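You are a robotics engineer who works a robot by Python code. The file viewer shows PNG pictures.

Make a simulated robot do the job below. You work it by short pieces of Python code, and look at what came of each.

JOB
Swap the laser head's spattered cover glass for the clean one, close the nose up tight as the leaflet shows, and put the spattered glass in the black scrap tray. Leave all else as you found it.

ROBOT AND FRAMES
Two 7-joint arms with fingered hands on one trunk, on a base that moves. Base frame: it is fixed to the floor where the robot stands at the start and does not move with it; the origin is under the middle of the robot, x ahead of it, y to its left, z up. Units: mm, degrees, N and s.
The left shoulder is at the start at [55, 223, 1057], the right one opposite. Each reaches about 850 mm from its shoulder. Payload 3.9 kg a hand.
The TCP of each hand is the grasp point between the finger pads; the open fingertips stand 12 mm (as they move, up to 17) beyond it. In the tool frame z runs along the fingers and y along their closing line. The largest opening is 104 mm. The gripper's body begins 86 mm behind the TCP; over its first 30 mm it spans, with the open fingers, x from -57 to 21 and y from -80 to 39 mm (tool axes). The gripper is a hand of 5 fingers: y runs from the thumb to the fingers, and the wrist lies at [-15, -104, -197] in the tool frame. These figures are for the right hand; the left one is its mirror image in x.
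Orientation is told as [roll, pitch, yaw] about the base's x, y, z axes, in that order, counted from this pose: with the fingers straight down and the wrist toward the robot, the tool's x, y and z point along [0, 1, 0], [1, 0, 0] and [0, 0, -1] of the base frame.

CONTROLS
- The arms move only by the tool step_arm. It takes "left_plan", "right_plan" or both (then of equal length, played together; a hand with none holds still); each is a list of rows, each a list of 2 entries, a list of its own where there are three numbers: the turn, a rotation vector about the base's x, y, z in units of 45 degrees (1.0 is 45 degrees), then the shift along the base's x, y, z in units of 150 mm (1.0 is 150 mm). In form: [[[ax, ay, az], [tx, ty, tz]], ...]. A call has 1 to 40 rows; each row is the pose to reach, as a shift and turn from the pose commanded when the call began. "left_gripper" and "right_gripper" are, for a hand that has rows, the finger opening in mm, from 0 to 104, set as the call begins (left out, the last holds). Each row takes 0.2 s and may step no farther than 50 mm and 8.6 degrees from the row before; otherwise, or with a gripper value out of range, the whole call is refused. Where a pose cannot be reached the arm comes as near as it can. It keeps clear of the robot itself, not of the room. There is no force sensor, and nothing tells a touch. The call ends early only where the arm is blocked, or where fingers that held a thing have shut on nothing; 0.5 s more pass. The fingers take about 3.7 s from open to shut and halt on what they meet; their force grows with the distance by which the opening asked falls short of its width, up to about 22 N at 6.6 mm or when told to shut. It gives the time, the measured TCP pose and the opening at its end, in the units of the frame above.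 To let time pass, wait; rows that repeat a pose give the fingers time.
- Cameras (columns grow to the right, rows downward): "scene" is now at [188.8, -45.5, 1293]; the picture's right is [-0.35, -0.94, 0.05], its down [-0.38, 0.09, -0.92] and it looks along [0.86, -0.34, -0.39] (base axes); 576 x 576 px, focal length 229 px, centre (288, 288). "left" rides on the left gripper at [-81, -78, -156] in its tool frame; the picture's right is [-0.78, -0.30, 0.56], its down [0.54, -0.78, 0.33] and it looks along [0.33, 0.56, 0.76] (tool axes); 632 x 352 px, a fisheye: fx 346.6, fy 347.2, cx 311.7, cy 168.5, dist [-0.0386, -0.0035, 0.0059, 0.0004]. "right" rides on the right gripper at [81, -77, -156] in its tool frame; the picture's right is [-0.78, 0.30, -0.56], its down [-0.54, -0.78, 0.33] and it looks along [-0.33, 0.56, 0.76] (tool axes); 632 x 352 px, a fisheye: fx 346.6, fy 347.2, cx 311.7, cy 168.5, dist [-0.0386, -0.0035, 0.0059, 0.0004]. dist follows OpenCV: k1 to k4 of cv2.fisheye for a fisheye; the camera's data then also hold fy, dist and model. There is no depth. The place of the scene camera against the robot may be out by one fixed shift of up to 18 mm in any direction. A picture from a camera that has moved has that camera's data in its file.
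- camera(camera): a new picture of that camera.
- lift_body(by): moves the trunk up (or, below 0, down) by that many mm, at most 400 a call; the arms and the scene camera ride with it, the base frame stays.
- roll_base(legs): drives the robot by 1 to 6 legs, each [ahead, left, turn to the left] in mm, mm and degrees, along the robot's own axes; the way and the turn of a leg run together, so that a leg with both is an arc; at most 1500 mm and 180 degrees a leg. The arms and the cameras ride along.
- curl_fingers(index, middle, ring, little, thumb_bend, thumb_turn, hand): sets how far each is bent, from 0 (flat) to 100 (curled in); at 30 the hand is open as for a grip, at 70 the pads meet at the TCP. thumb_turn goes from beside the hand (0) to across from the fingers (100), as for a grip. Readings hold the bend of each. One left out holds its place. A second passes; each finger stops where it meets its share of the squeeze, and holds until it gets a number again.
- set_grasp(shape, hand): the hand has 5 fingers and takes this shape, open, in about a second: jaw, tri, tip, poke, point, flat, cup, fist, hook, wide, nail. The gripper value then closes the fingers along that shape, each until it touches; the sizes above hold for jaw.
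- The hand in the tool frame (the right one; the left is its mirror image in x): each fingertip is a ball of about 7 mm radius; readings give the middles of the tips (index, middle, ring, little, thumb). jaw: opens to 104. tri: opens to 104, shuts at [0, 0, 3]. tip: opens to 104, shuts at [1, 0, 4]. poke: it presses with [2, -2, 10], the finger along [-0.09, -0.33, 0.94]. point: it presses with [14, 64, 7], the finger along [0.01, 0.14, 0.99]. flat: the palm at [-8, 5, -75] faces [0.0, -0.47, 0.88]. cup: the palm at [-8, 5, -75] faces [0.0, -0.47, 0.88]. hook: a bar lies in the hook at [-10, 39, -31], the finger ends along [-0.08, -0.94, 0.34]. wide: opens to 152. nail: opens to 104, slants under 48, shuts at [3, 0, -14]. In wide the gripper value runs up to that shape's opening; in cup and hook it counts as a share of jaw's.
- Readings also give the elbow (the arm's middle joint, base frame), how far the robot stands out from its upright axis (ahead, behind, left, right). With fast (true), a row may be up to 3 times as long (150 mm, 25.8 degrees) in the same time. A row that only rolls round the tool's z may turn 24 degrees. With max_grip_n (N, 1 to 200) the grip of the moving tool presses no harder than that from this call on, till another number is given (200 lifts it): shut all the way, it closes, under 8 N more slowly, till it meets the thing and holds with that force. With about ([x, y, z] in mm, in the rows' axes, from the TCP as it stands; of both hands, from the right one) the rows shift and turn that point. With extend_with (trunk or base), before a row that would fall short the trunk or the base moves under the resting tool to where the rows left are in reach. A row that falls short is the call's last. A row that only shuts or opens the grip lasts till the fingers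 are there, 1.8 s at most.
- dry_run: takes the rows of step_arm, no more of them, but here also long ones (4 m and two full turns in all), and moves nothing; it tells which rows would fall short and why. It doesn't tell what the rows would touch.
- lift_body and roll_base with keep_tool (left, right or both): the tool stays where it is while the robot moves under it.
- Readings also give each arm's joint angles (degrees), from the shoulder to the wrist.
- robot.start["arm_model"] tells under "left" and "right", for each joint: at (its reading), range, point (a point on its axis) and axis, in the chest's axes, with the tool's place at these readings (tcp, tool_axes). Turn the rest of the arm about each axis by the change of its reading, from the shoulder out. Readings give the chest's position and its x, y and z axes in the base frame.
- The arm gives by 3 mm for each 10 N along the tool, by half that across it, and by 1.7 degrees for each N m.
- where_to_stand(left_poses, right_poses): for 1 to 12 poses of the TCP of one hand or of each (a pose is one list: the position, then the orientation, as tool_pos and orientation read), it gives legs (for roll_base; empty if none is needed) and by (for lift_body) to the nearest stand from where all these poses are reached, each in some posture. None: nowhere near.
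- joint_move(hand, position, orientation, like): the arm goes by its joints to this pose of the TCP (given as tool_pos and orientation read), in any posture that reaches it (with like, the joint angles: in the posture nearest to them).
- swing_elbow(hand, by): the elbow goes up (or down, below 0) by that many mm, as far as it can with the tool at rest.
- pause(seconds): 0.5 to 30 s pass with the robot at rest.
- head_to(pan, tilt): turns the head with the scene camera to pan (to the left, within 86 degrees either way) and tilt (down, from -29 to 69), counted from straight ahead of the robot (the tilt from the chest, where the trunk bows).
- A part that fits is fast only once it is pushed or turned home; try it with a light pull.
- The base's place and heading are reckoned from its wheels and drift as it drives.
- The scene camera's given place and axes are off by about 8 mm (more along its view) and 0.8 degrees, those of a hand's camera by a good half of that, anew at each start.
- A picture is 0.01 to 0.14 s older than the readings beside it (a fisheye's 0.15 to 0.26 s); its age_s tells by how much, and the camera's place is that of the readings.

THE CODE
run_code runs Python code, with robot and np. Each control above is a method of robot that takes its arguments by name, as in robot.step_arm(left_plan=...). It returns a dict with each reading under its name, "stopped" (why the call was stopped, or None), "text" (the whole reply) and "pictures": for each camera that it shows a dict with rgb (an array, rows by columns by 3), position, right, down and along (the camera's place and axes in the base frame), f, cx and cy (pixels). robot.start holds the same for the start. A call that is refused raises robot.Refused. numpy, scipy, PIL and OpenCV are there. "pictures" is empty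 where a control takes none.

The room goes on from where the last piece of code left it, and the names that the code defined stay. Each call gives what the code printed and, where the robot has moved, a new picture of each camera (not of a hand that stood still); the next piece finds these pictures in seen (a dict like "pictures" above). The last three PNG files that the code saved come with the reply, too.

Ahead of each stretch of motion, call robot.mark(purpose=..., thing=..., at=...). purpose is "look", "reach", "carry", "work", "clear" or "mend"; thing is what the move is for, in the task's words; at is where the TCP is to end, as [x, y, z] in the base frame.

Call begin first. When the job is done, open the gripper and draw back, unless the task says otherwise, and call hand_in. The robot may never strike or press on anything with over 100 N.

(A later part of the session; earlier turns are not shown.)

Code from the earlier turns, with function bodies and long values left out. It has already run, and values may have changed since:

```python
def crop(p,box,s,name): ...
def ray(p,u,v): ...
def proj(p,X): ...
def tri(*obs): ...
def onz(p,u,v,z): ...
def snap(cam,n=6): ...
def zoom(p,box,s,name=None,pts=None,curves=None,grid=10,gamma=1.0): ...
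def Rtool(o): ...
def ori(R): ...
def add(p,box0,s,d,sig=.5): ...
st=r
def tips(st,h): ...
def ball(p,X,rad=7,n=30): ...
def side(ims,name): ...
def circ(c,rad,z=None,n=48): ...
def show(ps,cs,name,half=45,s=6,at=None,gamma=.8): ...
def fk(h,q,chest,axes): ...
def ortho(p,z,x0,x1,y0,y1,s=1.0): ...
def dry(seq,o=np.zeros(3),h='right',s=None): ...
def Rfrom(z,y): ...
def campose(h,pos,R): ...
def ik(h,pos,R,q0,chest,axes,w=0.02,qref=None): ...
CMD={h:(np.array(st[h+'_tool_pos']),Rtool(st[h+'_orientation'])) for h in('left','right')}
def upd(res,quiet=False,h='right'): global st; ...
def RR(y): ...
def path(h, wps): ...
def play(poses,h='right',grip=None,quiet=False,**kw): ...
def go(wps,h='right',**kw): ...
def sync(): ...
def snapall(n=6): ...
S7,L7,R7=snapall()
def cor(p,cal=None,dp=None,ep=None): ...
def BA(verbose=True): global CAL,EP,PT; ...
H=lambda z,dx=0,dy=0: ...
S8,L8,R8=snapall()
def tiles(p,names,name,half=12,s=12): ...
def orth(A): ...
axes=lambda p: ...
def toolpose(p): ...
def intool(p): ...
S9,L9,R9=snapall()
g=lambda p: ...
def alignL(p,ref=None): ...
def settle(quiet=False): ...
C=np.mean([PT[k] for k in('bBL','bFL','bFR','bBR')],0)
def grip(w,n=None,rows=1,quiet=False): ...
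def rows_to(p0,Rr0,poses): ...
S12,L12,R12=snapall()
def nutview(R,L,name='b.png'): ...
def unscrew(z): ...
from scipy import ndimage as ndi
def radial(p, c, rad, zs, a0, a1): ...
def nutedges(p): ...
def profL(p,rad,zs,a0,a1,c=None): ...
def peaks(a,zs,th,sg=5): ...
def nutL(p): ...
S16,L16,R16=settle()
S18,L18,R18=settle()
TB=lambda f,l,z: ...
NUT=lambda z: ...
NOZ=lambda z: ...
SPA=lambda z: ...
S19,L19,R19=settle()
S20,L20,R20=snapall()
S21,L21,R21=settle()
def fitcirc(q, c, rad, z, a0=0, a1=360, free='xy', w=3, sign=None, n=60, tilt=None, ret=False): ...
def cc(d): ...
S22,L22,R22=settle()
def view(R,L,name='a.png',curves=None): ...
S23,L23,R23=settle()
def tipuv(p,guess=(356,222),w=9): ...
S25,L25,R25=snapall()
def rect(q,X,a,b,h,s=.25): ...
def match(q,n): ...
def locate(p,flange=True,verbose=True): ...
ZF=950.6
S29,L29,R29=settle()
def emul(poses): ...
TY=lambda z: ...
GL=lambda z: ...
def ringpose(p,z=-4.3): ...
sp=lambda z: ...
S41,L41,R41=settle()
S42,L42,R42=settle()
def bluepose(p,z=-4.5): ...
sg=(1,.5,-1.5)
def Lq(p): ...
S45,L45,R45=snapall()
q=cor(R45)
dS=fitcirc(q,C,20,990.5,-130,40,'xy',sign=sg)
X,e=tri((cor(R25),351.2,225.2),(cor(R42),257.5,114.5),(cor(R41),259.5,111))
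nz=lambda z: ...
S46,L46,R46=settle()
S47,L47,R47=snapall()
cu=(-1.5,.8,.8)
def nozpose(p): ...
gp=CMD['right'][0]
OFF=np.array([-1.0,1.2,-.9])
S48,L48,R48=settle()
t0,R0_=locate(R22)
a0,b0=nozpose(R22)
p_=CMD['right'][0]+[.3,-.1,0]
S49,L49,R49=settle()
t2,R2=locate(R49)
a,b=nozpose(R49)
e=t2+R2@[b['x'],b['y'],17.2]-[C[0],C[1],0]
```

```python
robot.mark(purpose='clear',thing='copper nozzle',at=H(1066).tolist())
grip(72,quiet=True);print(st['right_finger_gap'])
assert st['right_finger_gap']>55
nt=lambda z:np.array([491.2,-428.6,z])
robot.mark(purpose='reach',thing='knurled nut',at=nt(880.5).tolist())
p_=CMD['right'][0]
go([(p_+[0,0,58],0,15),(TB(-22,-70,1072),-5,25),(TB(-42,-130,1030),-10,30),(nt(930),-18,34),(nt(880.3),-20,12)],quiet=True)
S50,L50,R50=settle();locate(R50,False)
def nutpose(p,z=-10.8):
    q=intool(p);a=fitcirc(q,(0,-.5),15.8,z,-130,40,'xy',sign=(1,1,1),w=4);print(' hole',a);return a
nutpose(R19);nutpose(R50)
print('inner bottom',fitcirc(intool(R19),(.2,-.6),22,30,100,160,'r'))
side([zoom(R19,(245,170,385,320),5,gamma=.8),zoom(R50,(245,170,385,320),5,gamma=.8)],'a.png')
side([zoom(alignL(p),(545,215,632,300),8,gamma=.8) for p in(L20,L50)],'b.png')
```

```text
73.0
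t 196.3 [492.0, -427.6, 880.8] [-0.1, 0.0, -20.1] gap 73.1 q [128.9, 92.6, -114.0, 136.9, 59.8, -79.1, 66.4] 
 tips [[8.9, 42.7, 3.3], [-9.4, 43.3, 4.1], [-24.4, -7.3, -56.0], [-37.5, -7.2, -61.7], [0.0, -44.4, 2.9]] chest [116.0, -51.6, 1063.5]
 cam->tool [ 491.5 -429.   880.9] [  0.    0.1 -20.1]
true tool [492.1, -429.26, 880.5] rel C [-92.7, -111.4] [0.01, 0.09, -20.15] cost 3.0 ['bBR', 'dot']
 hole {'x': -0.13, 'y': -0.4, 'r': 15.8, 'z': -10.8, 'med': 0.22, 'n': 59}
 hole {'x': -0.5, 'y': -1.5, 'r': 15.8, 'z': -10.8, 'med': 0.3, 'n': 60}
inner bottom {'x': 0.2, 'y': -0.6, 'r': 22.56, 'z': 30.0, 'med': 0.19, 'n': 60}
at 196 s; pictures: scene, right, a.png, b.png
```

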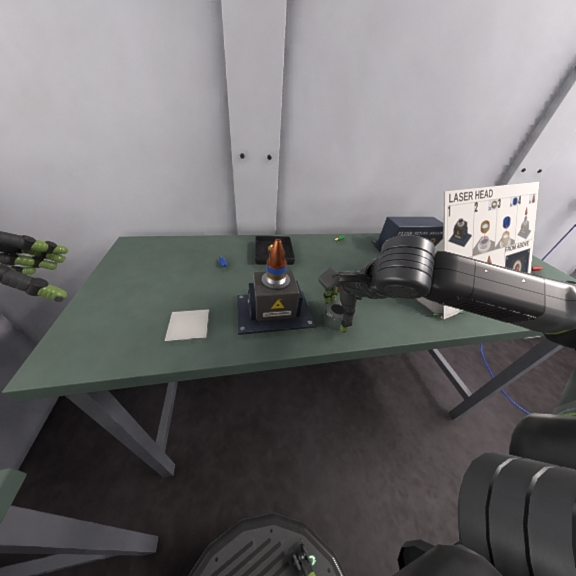

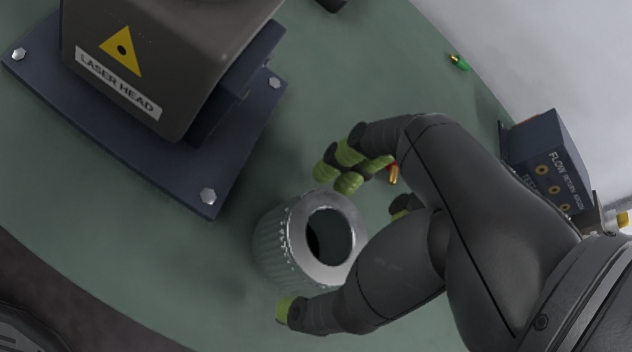

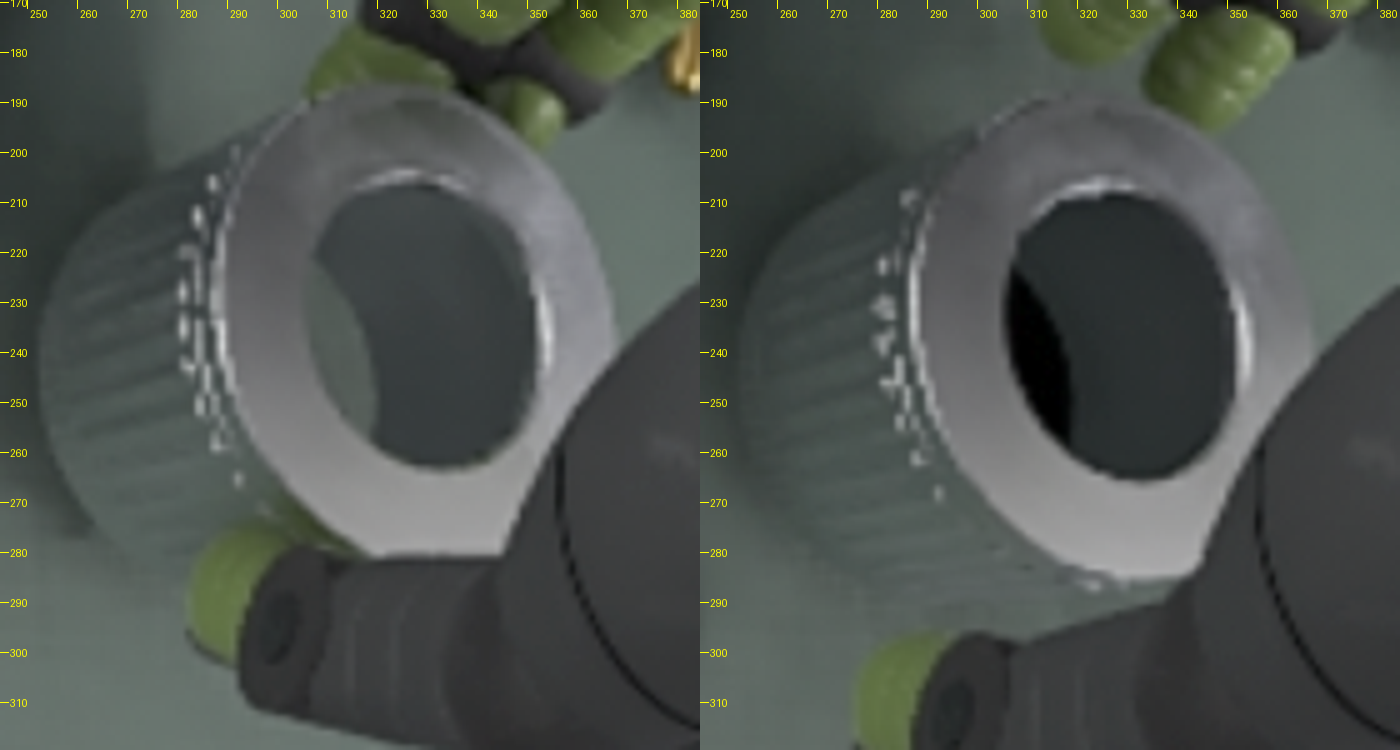

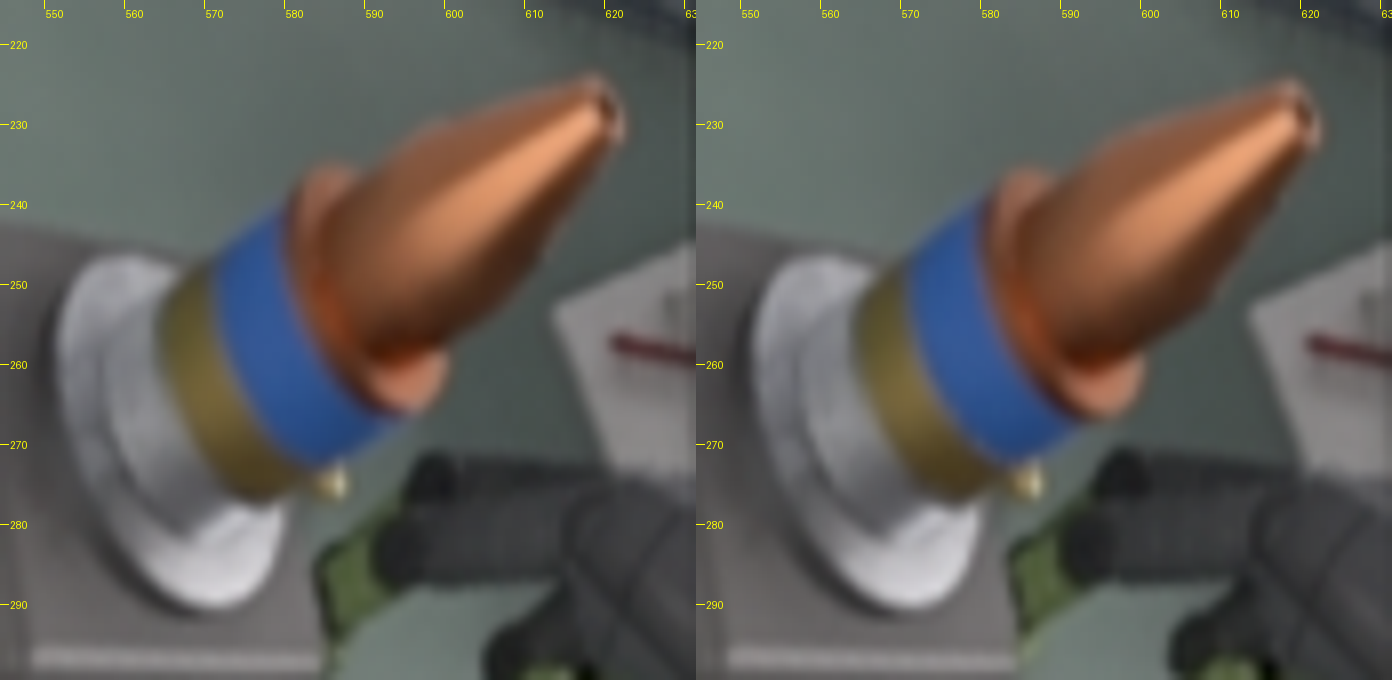

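```python
gp=CMD['right'][0]+[-.8,0,0]
go([(gp,-20)]*6,grip=0,max_grip_n=200,quiet=True)
S51,L51,R51=snapall();print(st['right_finger_gap']);a=nutpose(R51)
assert abs(a['x'])<2 and abs(a['y'])<2.5 and st['right_finger_gap']<50
robot.mark(purpose='carry',thing='knurled nut',at=H(993).tolist())
go([(gp+[0,0,14],-20,7),(gp+[0,0,50],-18,18),(NUT(1035),10,28,8),(TB(-33,-100,1088),38,25,8),(H(1095),88,20,8),(H(1060),110,10,6),(H(1033),120,7,5)],quiet=True)
S52,L52,R52=settle();t2,R2=locate(R52)
a=nutpose(R52);print('hole rel C',t2+R2@[a['x'],a['y'],-10.8]-[C[0],C[1],0])
t0,R0_=locate(R18);a0=nutpose(R18);print('before',t0+R0_@[a0['x'],a0['y'],-10.8]-[C[0],C[1],0])
side([zoom(R18,(215,170,385,320),4,gamma=.8),zoom(R52,(215,170,385,320),4,gamma=.8)],'a.png')
side([zoom(alignL(p),(545,200,632,300),8,gamma=.8) for p in(L18,L52)],'b.png')
side([zoom(p,(250,220,305,295),10,gamma=.8) for p in(S18,S52)],'c.png')
```

```text
42.7
 hole {'x': 0.45, 'y': -1.61, 'r': 15.8, 'z': -10.8, 'med': 0.28, 'n': 60}
t 205.5 [586.0, -318.6, 1034.1] [0.0, 0.1, 119.7] gap 41.8 q [123.3, 46.6, -97.8, 69.9, 140.4, -105.5, -85.9] 
 tips [[8.7, 29.1, 4.5], [-8.9, 28.3, 4.1], [-25.5, -3.2, -65.8], [-36.4, -5.6, -70.5], [0.0, -33.4, 2.7]] chest [117.5, -51.6, 1062.0]
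 cam->tool [ 585.4 -320.9 1035.1] [ -0.1   0.  119.8]
true tool [585.94, -319.26, 1034.48] rel C [1.14, -1.4] [-0.08, 0.06, 119.78] cost 5.4 ['bFR', 'bBR']
 hole {'x': 0.27, 'y': -1.3, 'r': 15.8, 'z': -10.8, 'med': 0.3, 'n': 60}
hole rel C [   1.5   -2.7 1045.3]
true tool [584.08, -317.41, 1033.75] rel C [-0.72, 0.45] [0.23, -0.09, 119.95] cost 5.1 ['bFR', 'bBR']
 hole {'x': -0.5, 'y': 0.11, 'r': 15.8, 'z': -10.8, 'med': 0.25, 'n': 60}
before [  -0.3    0.8 1044.5]
at 205 s; pictures: scene, right, a.png, b.png, c.png
```

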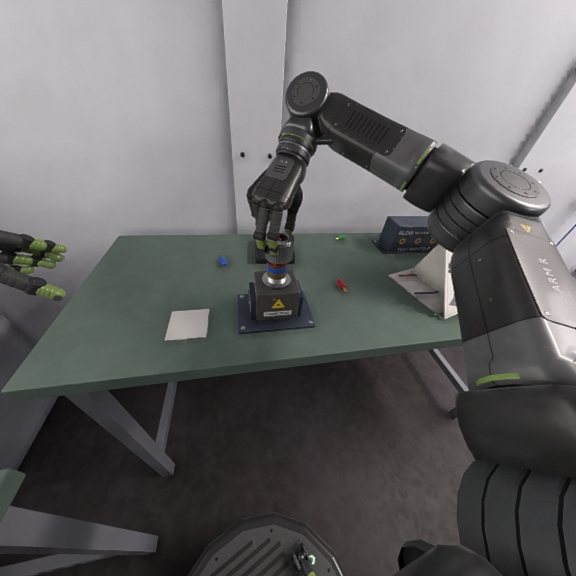

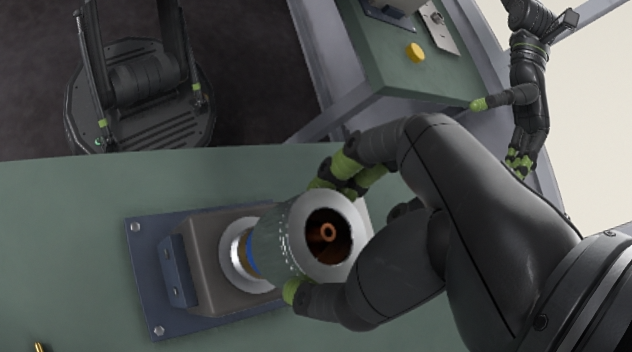

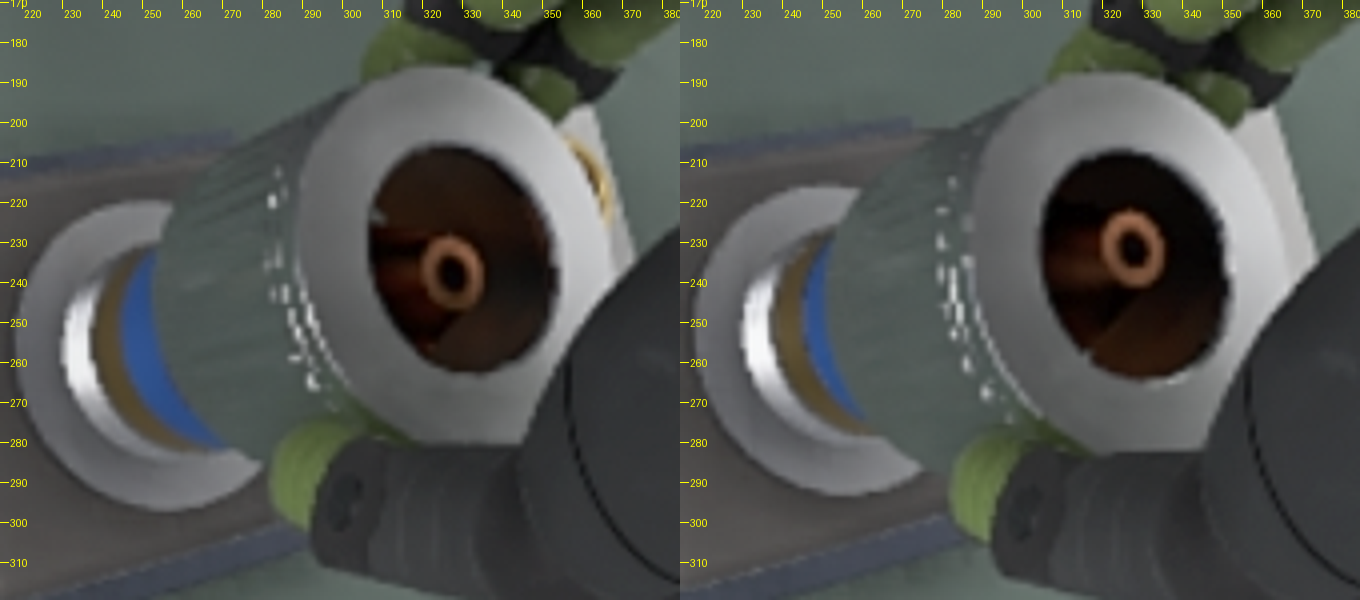

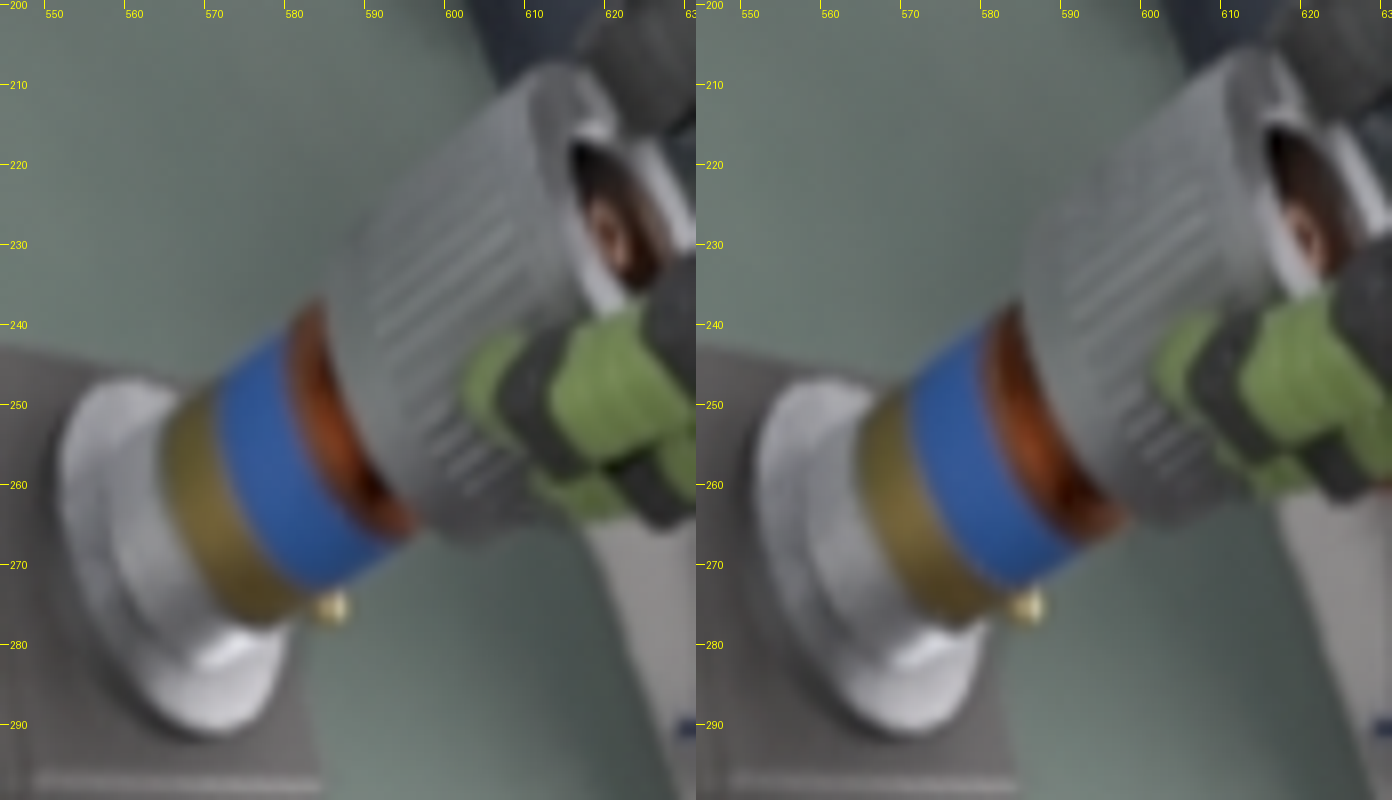

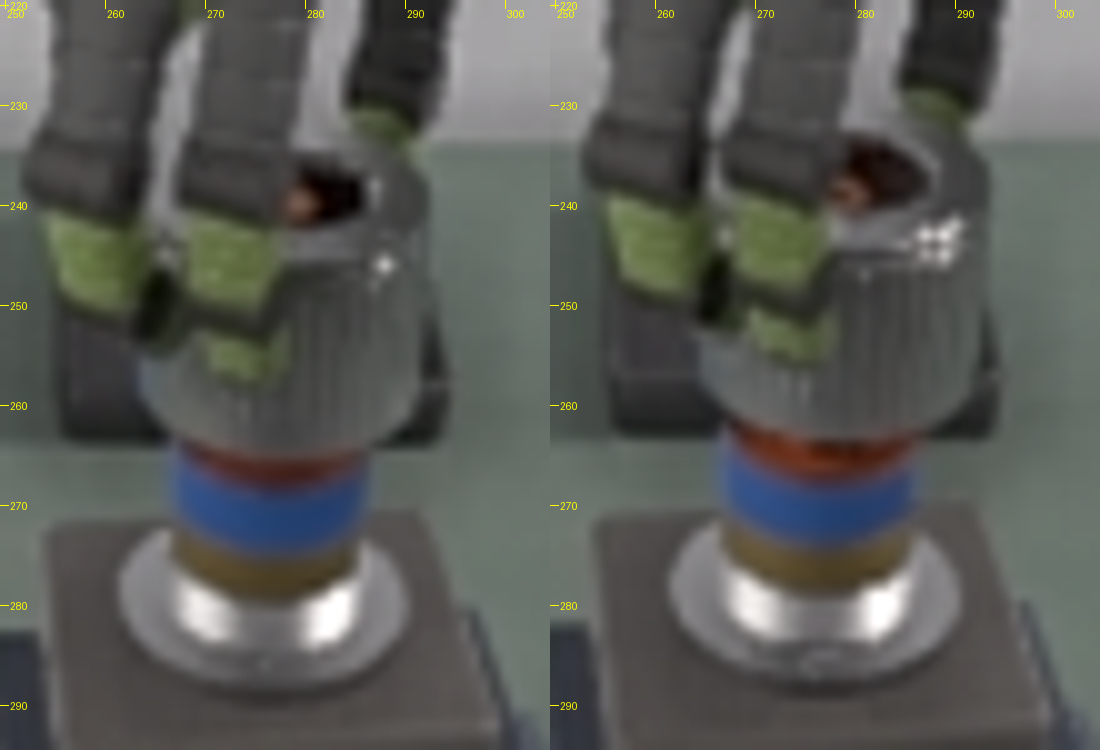

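```python
p_=CMD['right'][0]+[-1.3,2.3,0]
go([(p_+[0,0,-2],120),(p_+[0,0,-4],120),(p_+[0,0,-30],120,3.3)],quiet=True)
S53,L53,R53=settle();t2,R2=locate(R53)
a=nutpose(R53);print('hole rel C',t2+R2@[a['x'],a['y'],-10.8]-[C[0],C[1],0],CMD['right'][0]-H(0))
view(R53,L53)
```

```text
t 208.5 [583.9, -314.1, 1004.3] [0.0, 0.1, 119.7] gap 41.6 q [120.2, 48.4, -97.5, 73.7, 138.7, -102.0, -86.4] 
 tips [[9.3, 27.6, 3.7], [-8.4, 29.2, 3.7], [-25.5, -3.2, -65.8], [-36.4, -5.6, -70.5], [-0.8, -32.4, 3.3]] chest [117.5, -51.6, 1062.0]
 cam->tool [ 584.9 -317.7 1003.7] [  0.    0.1 119.7]
true tool [584.62, -315.82, 1003.87] rel C [-0.18, 2.04] [0.0, 0.11, 119.85] cost 10.7 ['bFR', 'bBR', 'tFL']
 hole {'x': -0.23, 'y': -1.55, 'r': 15.8, 'z': -10.8, 'med': 0.35, 'n': 60}
hole rel C [   0.8    0.8 1014.7] [  -1.3    2.3 1003. ]
at 209 s; pictures: scene, right, a.png
```

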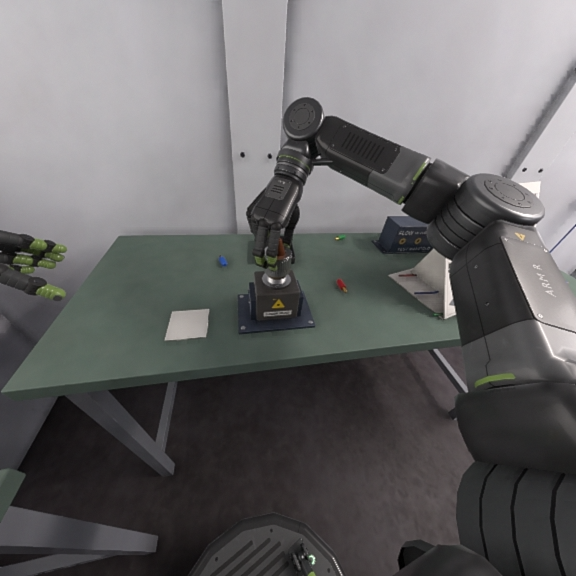

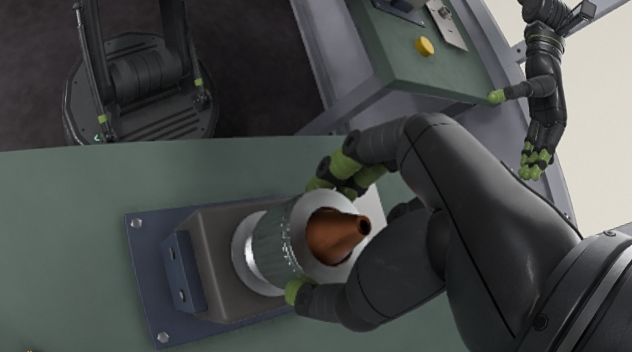

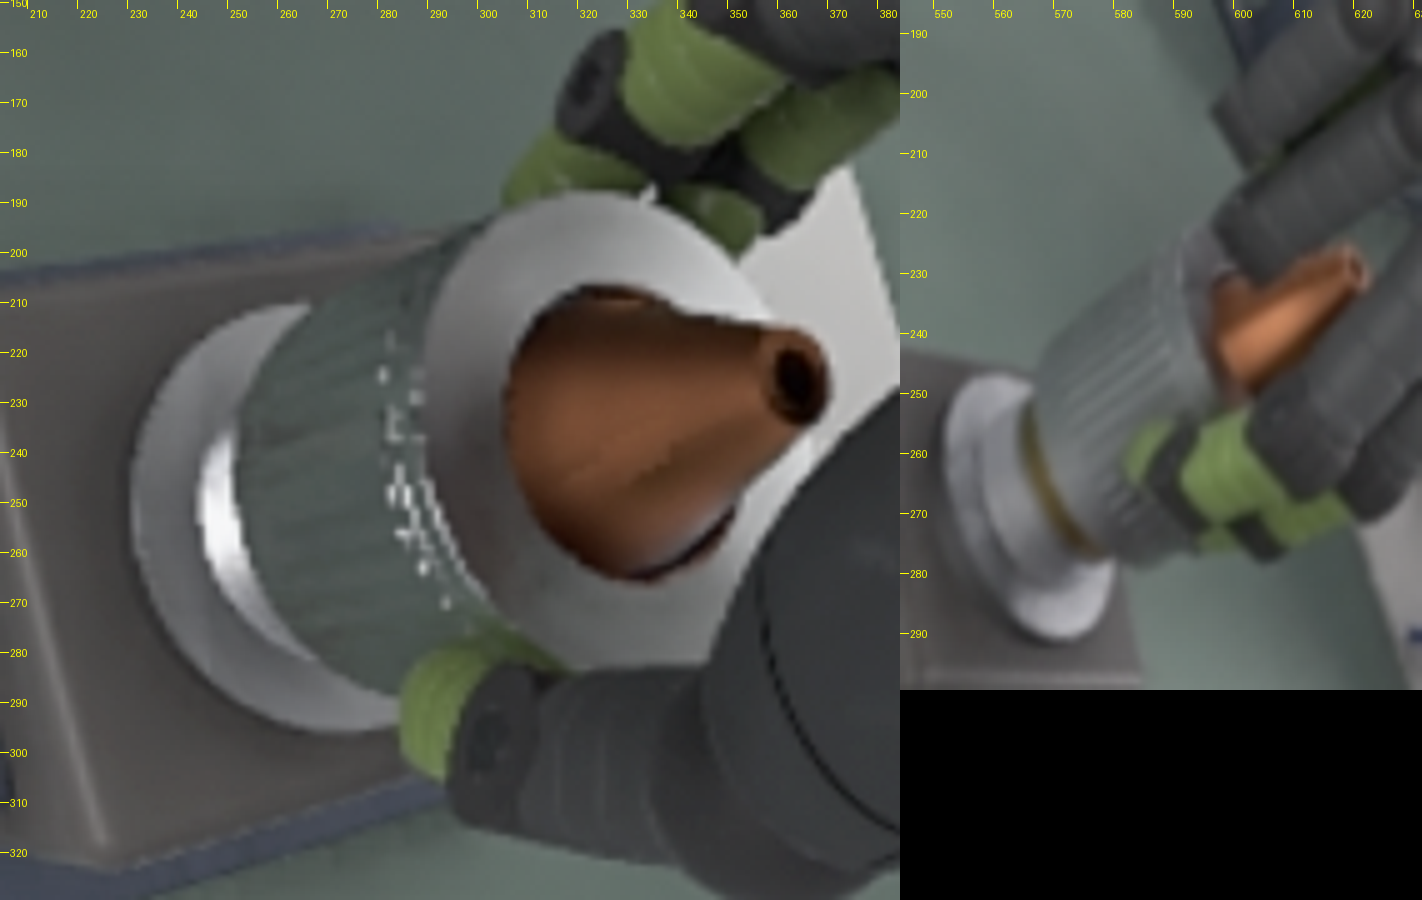

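```python
go([(H(1001,-1.7,1.6),120),(H(990.3,-1.7,1.6),120,2)],quiet=True)
S54,L54,R54=settle();t2,R2=locate(R54)
a=nutpose(R54);print('hole rel C',t2+R2@[a['x'],a['y'],-10.8]-[C[0],C[1],0])
print(*nutL(L54));print(*nutL(L16))
nutview(R54,L54)
```

```text
t 210.7 [583.2, -315.7, 990.2] [0.0, 0.1, 119.6] gap 41.6 q [118.9, 49.2, -97.4, 74.9, 138.0, -100.7, -86.8] 
 tips [[9.3, 27.6, 3.7], [-9.4, 27.8, 4.3], [-25.5, -3.2, -65.8], [-36.4, -5.6, -70.5], [-0.3, -33.2, 2.8]] chest [118.1, -51.9, 1062.9]
 cam->tool [ 584.2 -317.   991.6] [ -0.    0.  119.6]
true tool [584.54, -315.78, 990.9] rel C [-0.26, 2.07] [-0.04, 0.04, 119.7] cost 7.4 ['bFR', 'tFL']
 hole {'x': 0.64, 'y': -2.05, 'r': 15.8, 'z': -10.8, 'med': 0.41, 'n': 60}
hole rel C [   0.2   -0.  1001.7]
[(940.7, -2.9), (945.9, 26.6), (956.1, 5.0), (961.7, -19.6), (968.2, 2.6)] [(945.4, 37.4), (961.0, -34.8)] [(992.4, 2.3), (1000.0, -3.1), (1004.2, -10.0), (1009.1, -3.5)]
[(940.6, -2.3), (945.8, 25.1), (955.4, 4.7), (961.3, -16.4)] [(945.3, 34.3), (960.4, -31.3), (969.0, -6.2)] [(994.2, 3.1), (998.2, 3.0), (1000.8, 4.1), (1003.6, -17.1), (1009.2, -2.4)]
at 211 s; pictures: scene, right, b.png
```

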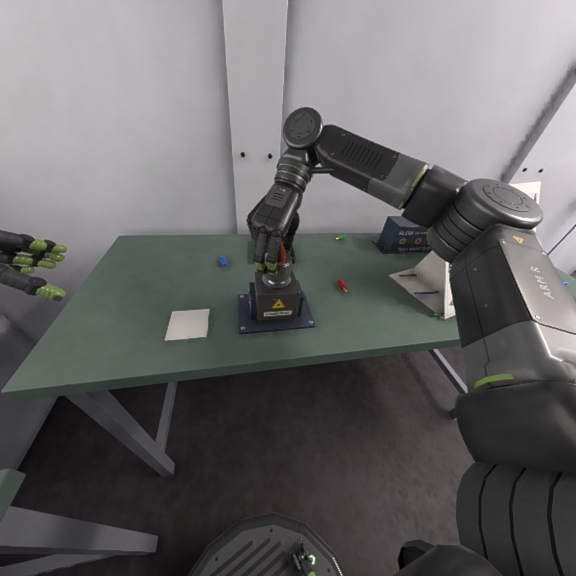

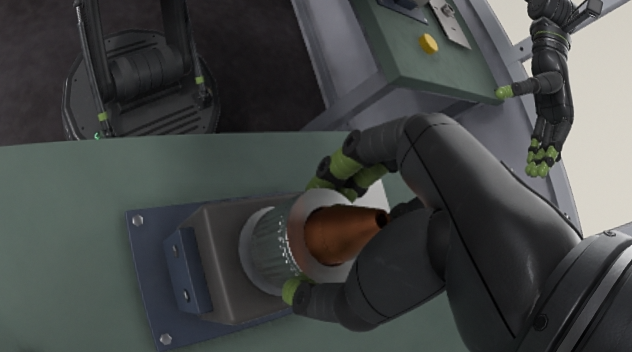

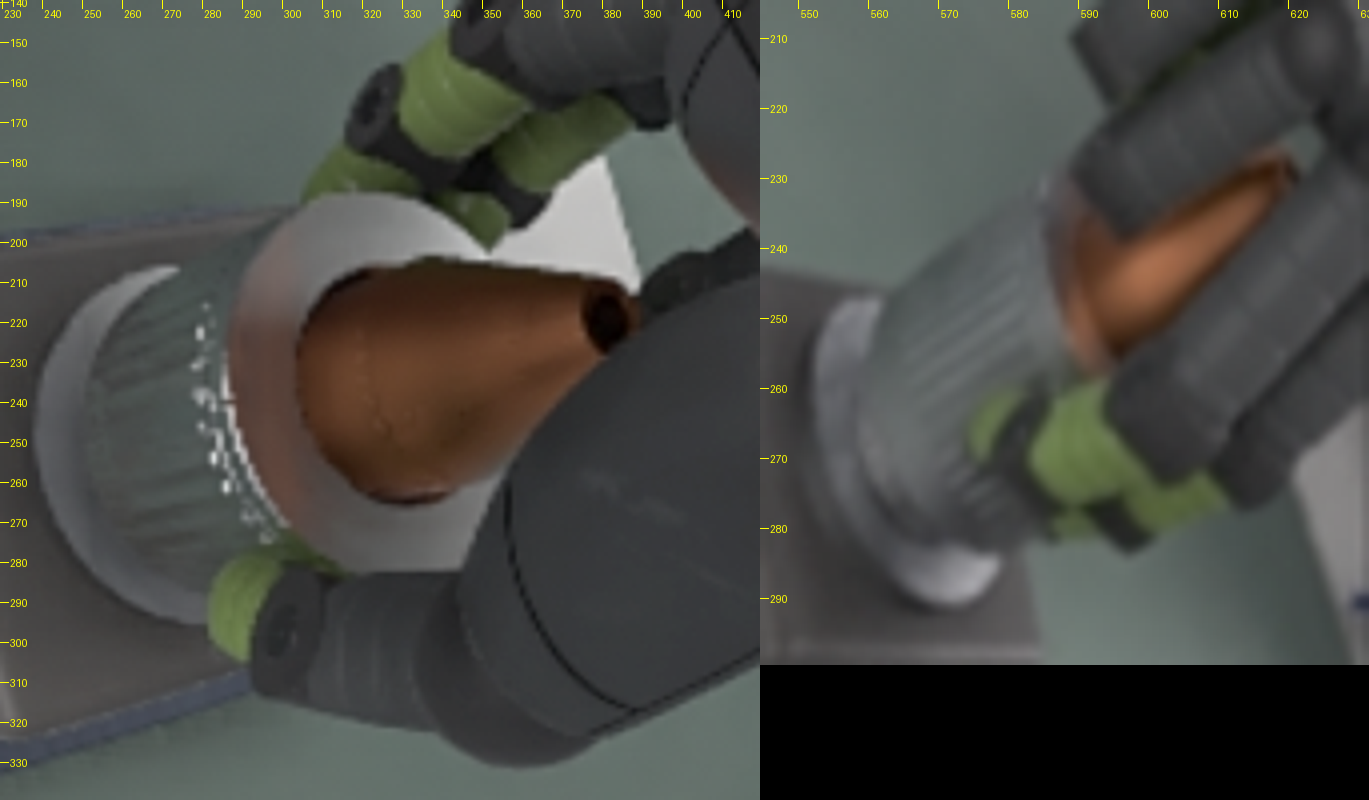

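```python
robot.mark(purpose='work',thing='knurled nut',at=H(988).tolist())
poses=[]
for k in range(1,20):
    y=120-10*k;R=RR(y);s=k/19
    poses.append((H(990.3-min(1,k/2)*1.0-1.1*s)-R@[0,-1.4,0]+np.array([-1.0,.4,0])*(1-s)+np.array([-.3,0,0])*s,R))
play(poses,quiet=True)
S55,L55,R55=settle();t2,R2=locate(R55)
a=nutpose(R55)
print(*nutL(L55))
nutview(R55,L55)
```

```text
t 215.6 [585.3, -318.8, 988.5] [0.0, 0.1, -69.9] gap 41.7 q [140.5, 39.5, -118.9, 107.6, 90.0, -104.0, 126.1] 
 tips [[9.3, 27.6, 3.7], [-9.4, 27.8, 4.3], [-25.5, -3.2, -65.8], [-36.4, -5.6, -70.5], [-0.3, -33.2, 2.8]] chest [117.6, -52.0, 1063.1]
 cam->tool [ 585.  -319.5  989.8] [ -0.1   0.1 -70. ]
true tool [585.52, -319.65, 990.72] rel C [0.72, -1.8] [0.0, 0.09, -69.96] cost 6.4 ['bBL', 'tBR']
 hole {'x': 0.2, 'y': -2.25, 'r': 15.8, 'z': -10.8, 'med': 0.53, 'n': 58}
[(945.3, 20.0), (954.8, 2.7), (960.4, -10.4)] [(944.9, 39.8), (960.1, -37.1)] [(993.4, 2.4), (999.7, 4.2), (1003.2, -9.1), (1007.3, 2.2)]
at 216 s; pictures: scene, right, b.png
```

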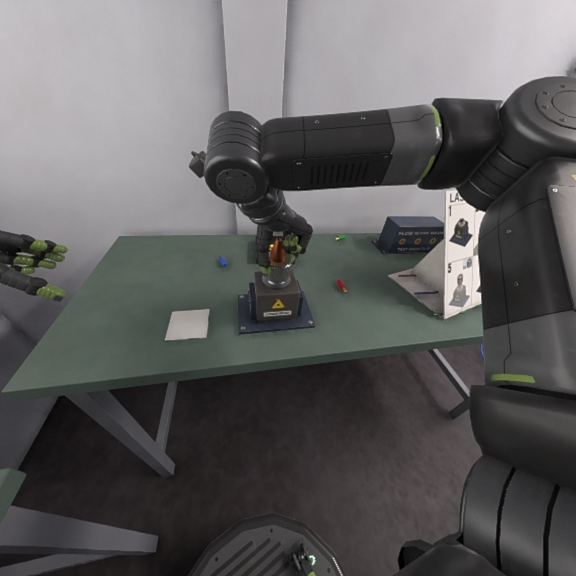

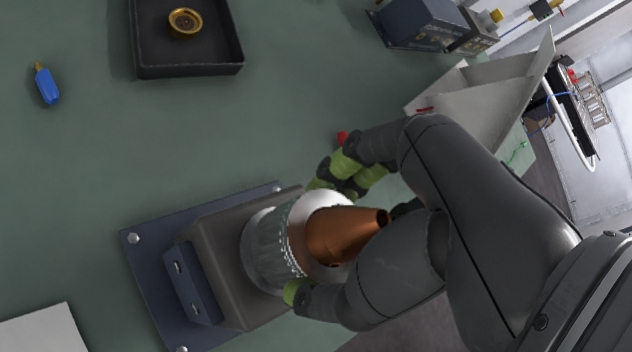

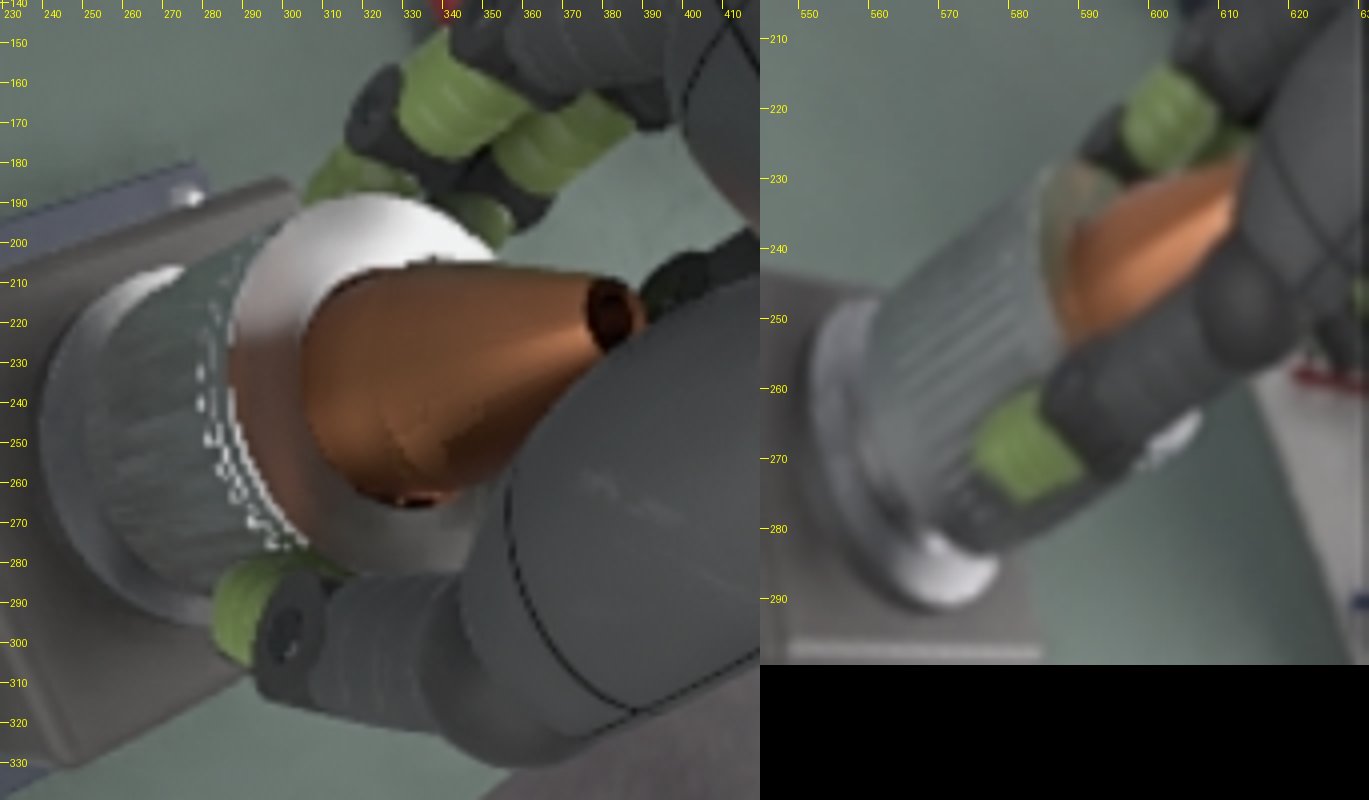

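```python
def gapL(p):
    zs=np.arange(940,966,.1);out=[]
    for a0,a1 in((15,45),(150,175)):
        gr=ndi.gaussian_filter1d(profL(p,26.5,zs,a0,a1),5,order=1)
        out.append(round(float(zs[zs>952][gr[zs>952].argmin()]-zs[zs<950][gr[zs<950].argmax()]),1))
    return out
def screw(z,y1=-70,y0=120,step=12):
    robot.mark(purpose='reach',thing='knurled nut',at=H(z).tolist())
    grip(70,quiet=True);assert st['right_finger_gap']>62
    free=snapall();ya=ori(CMD['right'][1])[2]
    o_=lambda y:np.array([-.7,.4,0])*(y+70)/190
    go([(H(z)+o_((ya+y0)/2),(ya+y0)/2,10,16),(H(z)+o_(y0),y0,10,16)],quiet=True)
    grip(0,rows=3,quiet=True)
    dz=2*(y0-y1)/360
    robot.mark(purpose='work',thing='knurled nut',at=H(z-dz).tolist())
    go([(H(z-dz/2-.3)+o_((y0+y1)/2),(y0+y1)/2,10,step),(H(z-dz-.3)+o_(y1),y1,10,step)])
    out=snapall();print('gap',gapL(free[1]),'->',gapL(out[1]))
    return free,out
print('tight ref',gapL(L7),gapL(L8),gapL(L9),'190',gapL(L12),'now',gapL(L55))
A2=screw(989.8)
assert gapL(A2[1][1])[0]<gapL(L55)[0]-.4
A3=screw(988.8)
nutview(A3[1][2],A3[1][1])
```

```text
tight ref [10.7, 12.0] [10.8, 12.2] [10.9, 12.5] 190 [12.1, 13.1] now [15.1, 15.2]
t 226.4 [583.3, -318.2, 988.6] [-0.2, -0.3, -70.3] gap 40.6 q [141.6, 38.7, -120.5, 107.6, 90.8, -103.2, 126.6] 
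 tips [[9.1, 29.0, 3.9], [-9.1, 29.1, 4.1], [-25.6, -4.0, -66.7], [-36.8, -6.3, -70.5], [0.0, -32.5, 2.9]] chest [117.3, -51.2, 1062.4]
 err [-1.5 -0.3  0.2] [-0.4  0.1 -0.3]
gap [15.2, 15.3] -> [14.7, 14.8]
Traceback (most recent call last):
  File "code72", line 22, in <module>
    assert gapL(A2[1][1])[0]<gapL(L55)[0]-.4
           ^^^^^^^^^^^^^^^^^^^^^^^^^^^^^^^^^
AssertionError
at 226 s; pictures: scene
```

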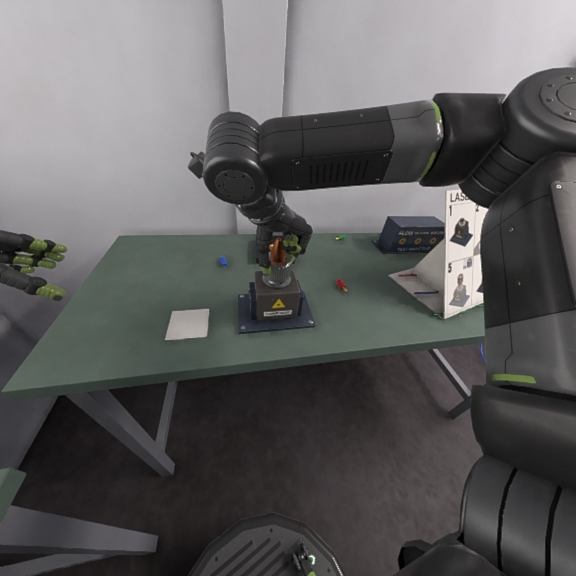

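```python
def nuth(p):
    q=intool(p);tz=np.mean([toolpose(p)[0][2],p['st']['right_tool_pos'][2]])
    f_=fitcirc(q,(0,-.5),30,tz-ZF,[(-75,35)],None,'xy',sign=(-1,-1,-1),w=3)
    h_=fitcirc(q,(f_['x'],f_['y']),15.8,-10.8,[(-20,45)],None,'z',sign=(1,1,1),w=4)
    o_=fitcirc(q,(f_['x'],f_['y']),25.3,h_['z'],[(-10,95)],None,'z',sign=(-1,-1,-1),w=4)
    return round(tz-h_['z'],2),round(tz-o_['z'],2),f_['x'],f_['y']
for nm,p in(('tight',R9),('190',R12),('s1',R55),('s1 free',A2[0][2]),('s2',A2[1][2])): print(nm,nuth(p),nutedges(p))
side([zoom(p,(230,175,350,305),4,gamma=.8) for p in(R9,R55,A2[1][2])],'a.png')
side([zoom(alignL(p),(545,220,610,300),7,gamma=.8) for p in(L9,L55,A2[1][1])],'b.png')
print(*nutL(A2[0][1]));print(*nutL(A2[1][1]))
```

```text
tight (np.float64(997.78), np.float64(994.47), -0.17, -1.22) [(-18.7, 2.8), (-11.0, 71.3), (-8.7, 60.5), (-6.6, 37.5), (-4.8, 15.5), (-1.7, 27.2), (32.6, 6.5), (46.1, 5.5)]
190 (np.float64(997.56), np.float64(993.81), -0.21, -0.67) [(-12.9, 74.4), (-10.8, 63.3), (-8.7, 48.1), (-6.9, 21.1), (-4.0, 33.9), (30.2, 4.7), (44.3, 6.9)]
s1 (np.float64(1000.41), np.float64(997.77), 0.42, -2.41) [(-10.3, 61.3), (-8.1, 44.3), (-5.9, 34.2), (-4.1, 16.7), (-1.1, 27.0), (51.0, 10.4)]
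s1 free (np.float64(1001.09), np.float64(998.35), -0.11, -1.69) [(-12.3, 68.0), (-10.0, 53.9), (-7.9, 29.1), (-6.1, 15.4), (-4.7, 2.7), (-3.0, 21.5), (30.8, 3.6), (48.7, 10.4)]
s2 (np.float64(1000.26), np.float64(996.98), 0.6, -1.12) [(-11.5, 85.4), (-9.4, 72.0), (-7.1, 43.7), (-5.3, 21.0), (-2.5, 25.4), (32.0, 2.7), (49.1, 10.3)]
[(945.3, 19.4), (960.5, -9.1)] [(944.9, 40.9), (960.2, -38.5)] [(999.6, 3.9), (1003.1, -11.1), (1007.7, 3.7)]
[(945.2, 20.1), (959.9, -9.0)] [(944.9, 38.6), (959.7, -37.4)] [(994.3, 4.9), (1001.8, -6.2), (1005.9, 2.5), (1009.0, 4.5)]
at 226 s; pictures: a.png, b.png
```

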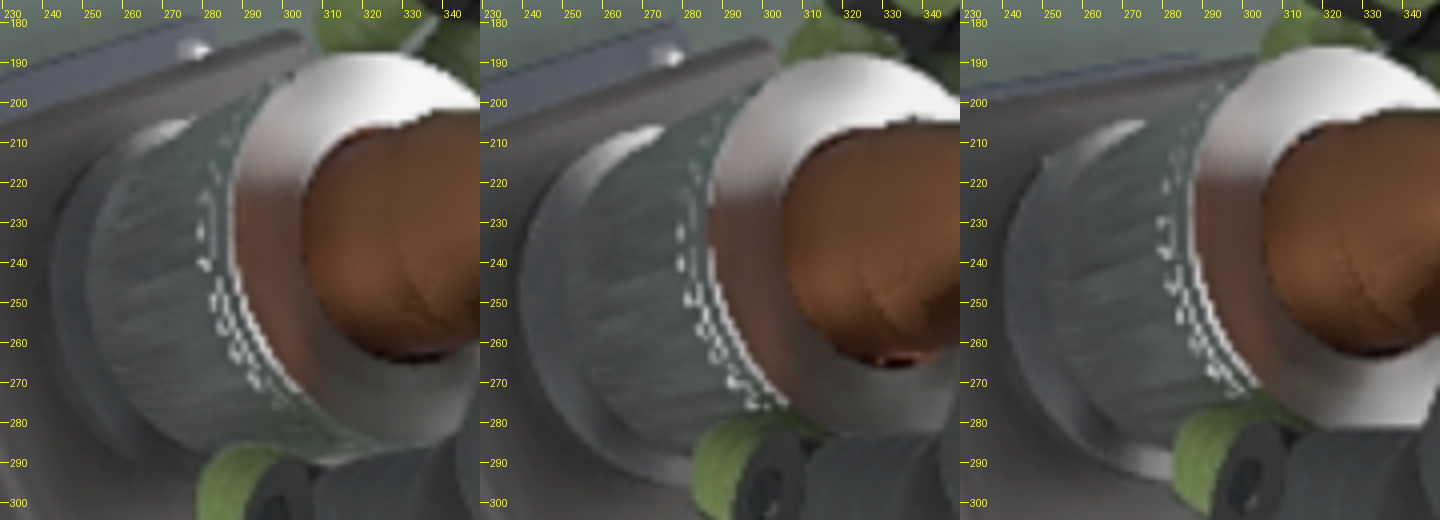

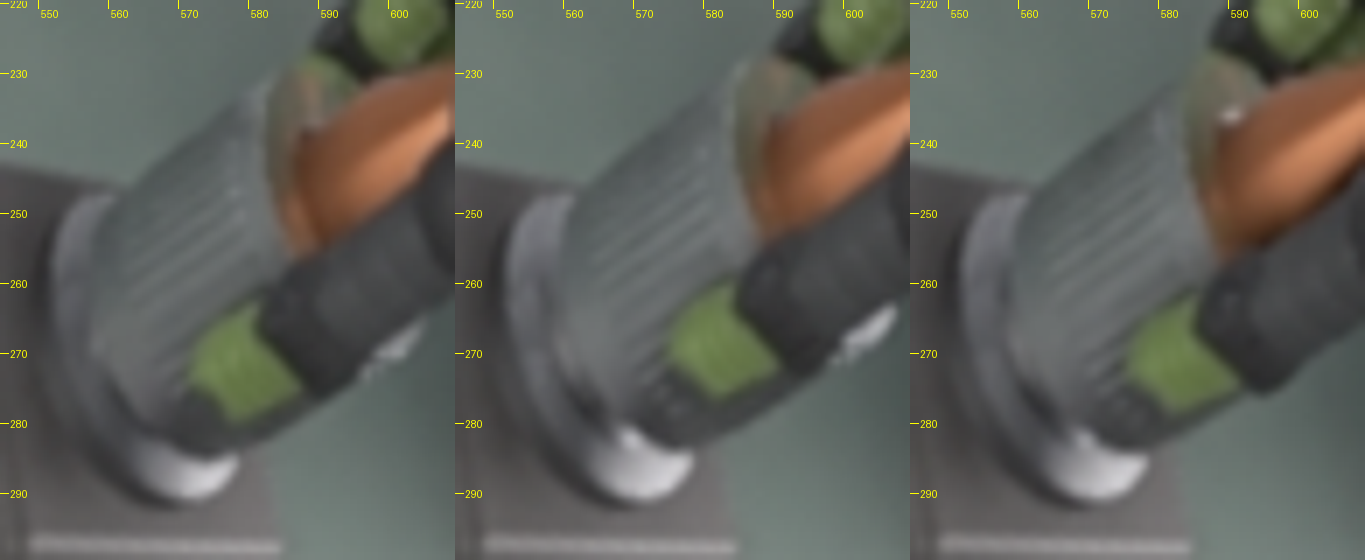

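```python
A3=screw(988.8)
print(nutedges(A3[0][2]),'\n',nutedges(A3[1][2]));print(*nutL(A3[1][1]))
assert gapL(A3[1][1])[0]<14.3
A4=screw(987.8)
print(nutedges(A4[0][2]),'\n',nutedges(A4[1][2]));print(*nutL(A4[1][1]))
nutview(A4[1][2],A4[1][1])
```

```text
t 237.0 [586.2, -318.3, 988.1] [0.0, -0.1, -70.3] gap 41.3 q [142.6, 38.3, -122.0, 107.7, 91.5, -101.9, 126.7] 
 tips [[8.8, 28.1, 3.3], [-9.1, 28.6, 4.7], [-26.3, -4.5, -65.3], [-37.0, -4.1, -69.5], [1.3, -31.6, 3.9]] chest [117.2, -50.6, 1062.6]
 err [ 1.4 -0.4  0.7] [-0.1 -0.  -0.3]
gap [14.7, 14.6] -> [13.6, 14.1]
[(-12.6, 65.0), (-10.4, 53.1), (-8.2, 39.3), (-6.3, 9.0), (-3.3, 30.0), (30.6, 3.5), (47.3, 10.3)] 
 [(-12.3, 66.2), (-10.0, 52.7), (-8.0, 38.1), (-6.2, 26.4), (-4.7, 5.2), (-3.1, 26.5), (46.6, 10.9)]
[(945.3, 16.1), (953.1, 2.1), (958.9, -9.8), (965.7, 3.3)] [(945.2, 34.9), (959.3, -35.6)] [(993.9, 3.7), (996.8, -2.1), (1001.1, -7.8), (1006.2, 3.1)]
t 247.1 [584.8, -317.5, 986.3] [0.3, -0.1, -70.2] gap 41.4 q [143.0, 38.1, -123.0, 108.2, 91.4, -100.8, 126.9] 
 tips [[8.7, 29.9, 3.4], [-9.6, 29.2, 4.3], [-25.6, -4.0, -66.7], [-37.2, -5.1, -70.7], [-0.5, -32.5, 3.4]] chest [116.4, -50.9, 1063.1]
 err [ 0.   0.4 -0.1] [ 0.  -0.3 -0.2]
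gap [13.7, 14.2] -> [12.3, 13.6]
[(-11.6, 76.7), (-9.4, 64.0), (-7.2, 33.7), (-5.4, 14.7), (-2.3, 24.1), (31.8, 4.6), (48.1, 8.6)] 
 [(-11.9, 69.3), (-9.8, 56.7), (-7.6, 43.6), (-5.8, 15.5), (-3.1, 29.9), (46.4, 9.2)]
[(945.2, 17.6), (957.5, -6.6), (964.6, 2.6)] [(945.2, 34.1), (958.8, -34.3)] [(991.9, 3.3), (1000.3, -7.8), (1005.3, 3.1)]
at 247 s; pictures: scene, b.png
```

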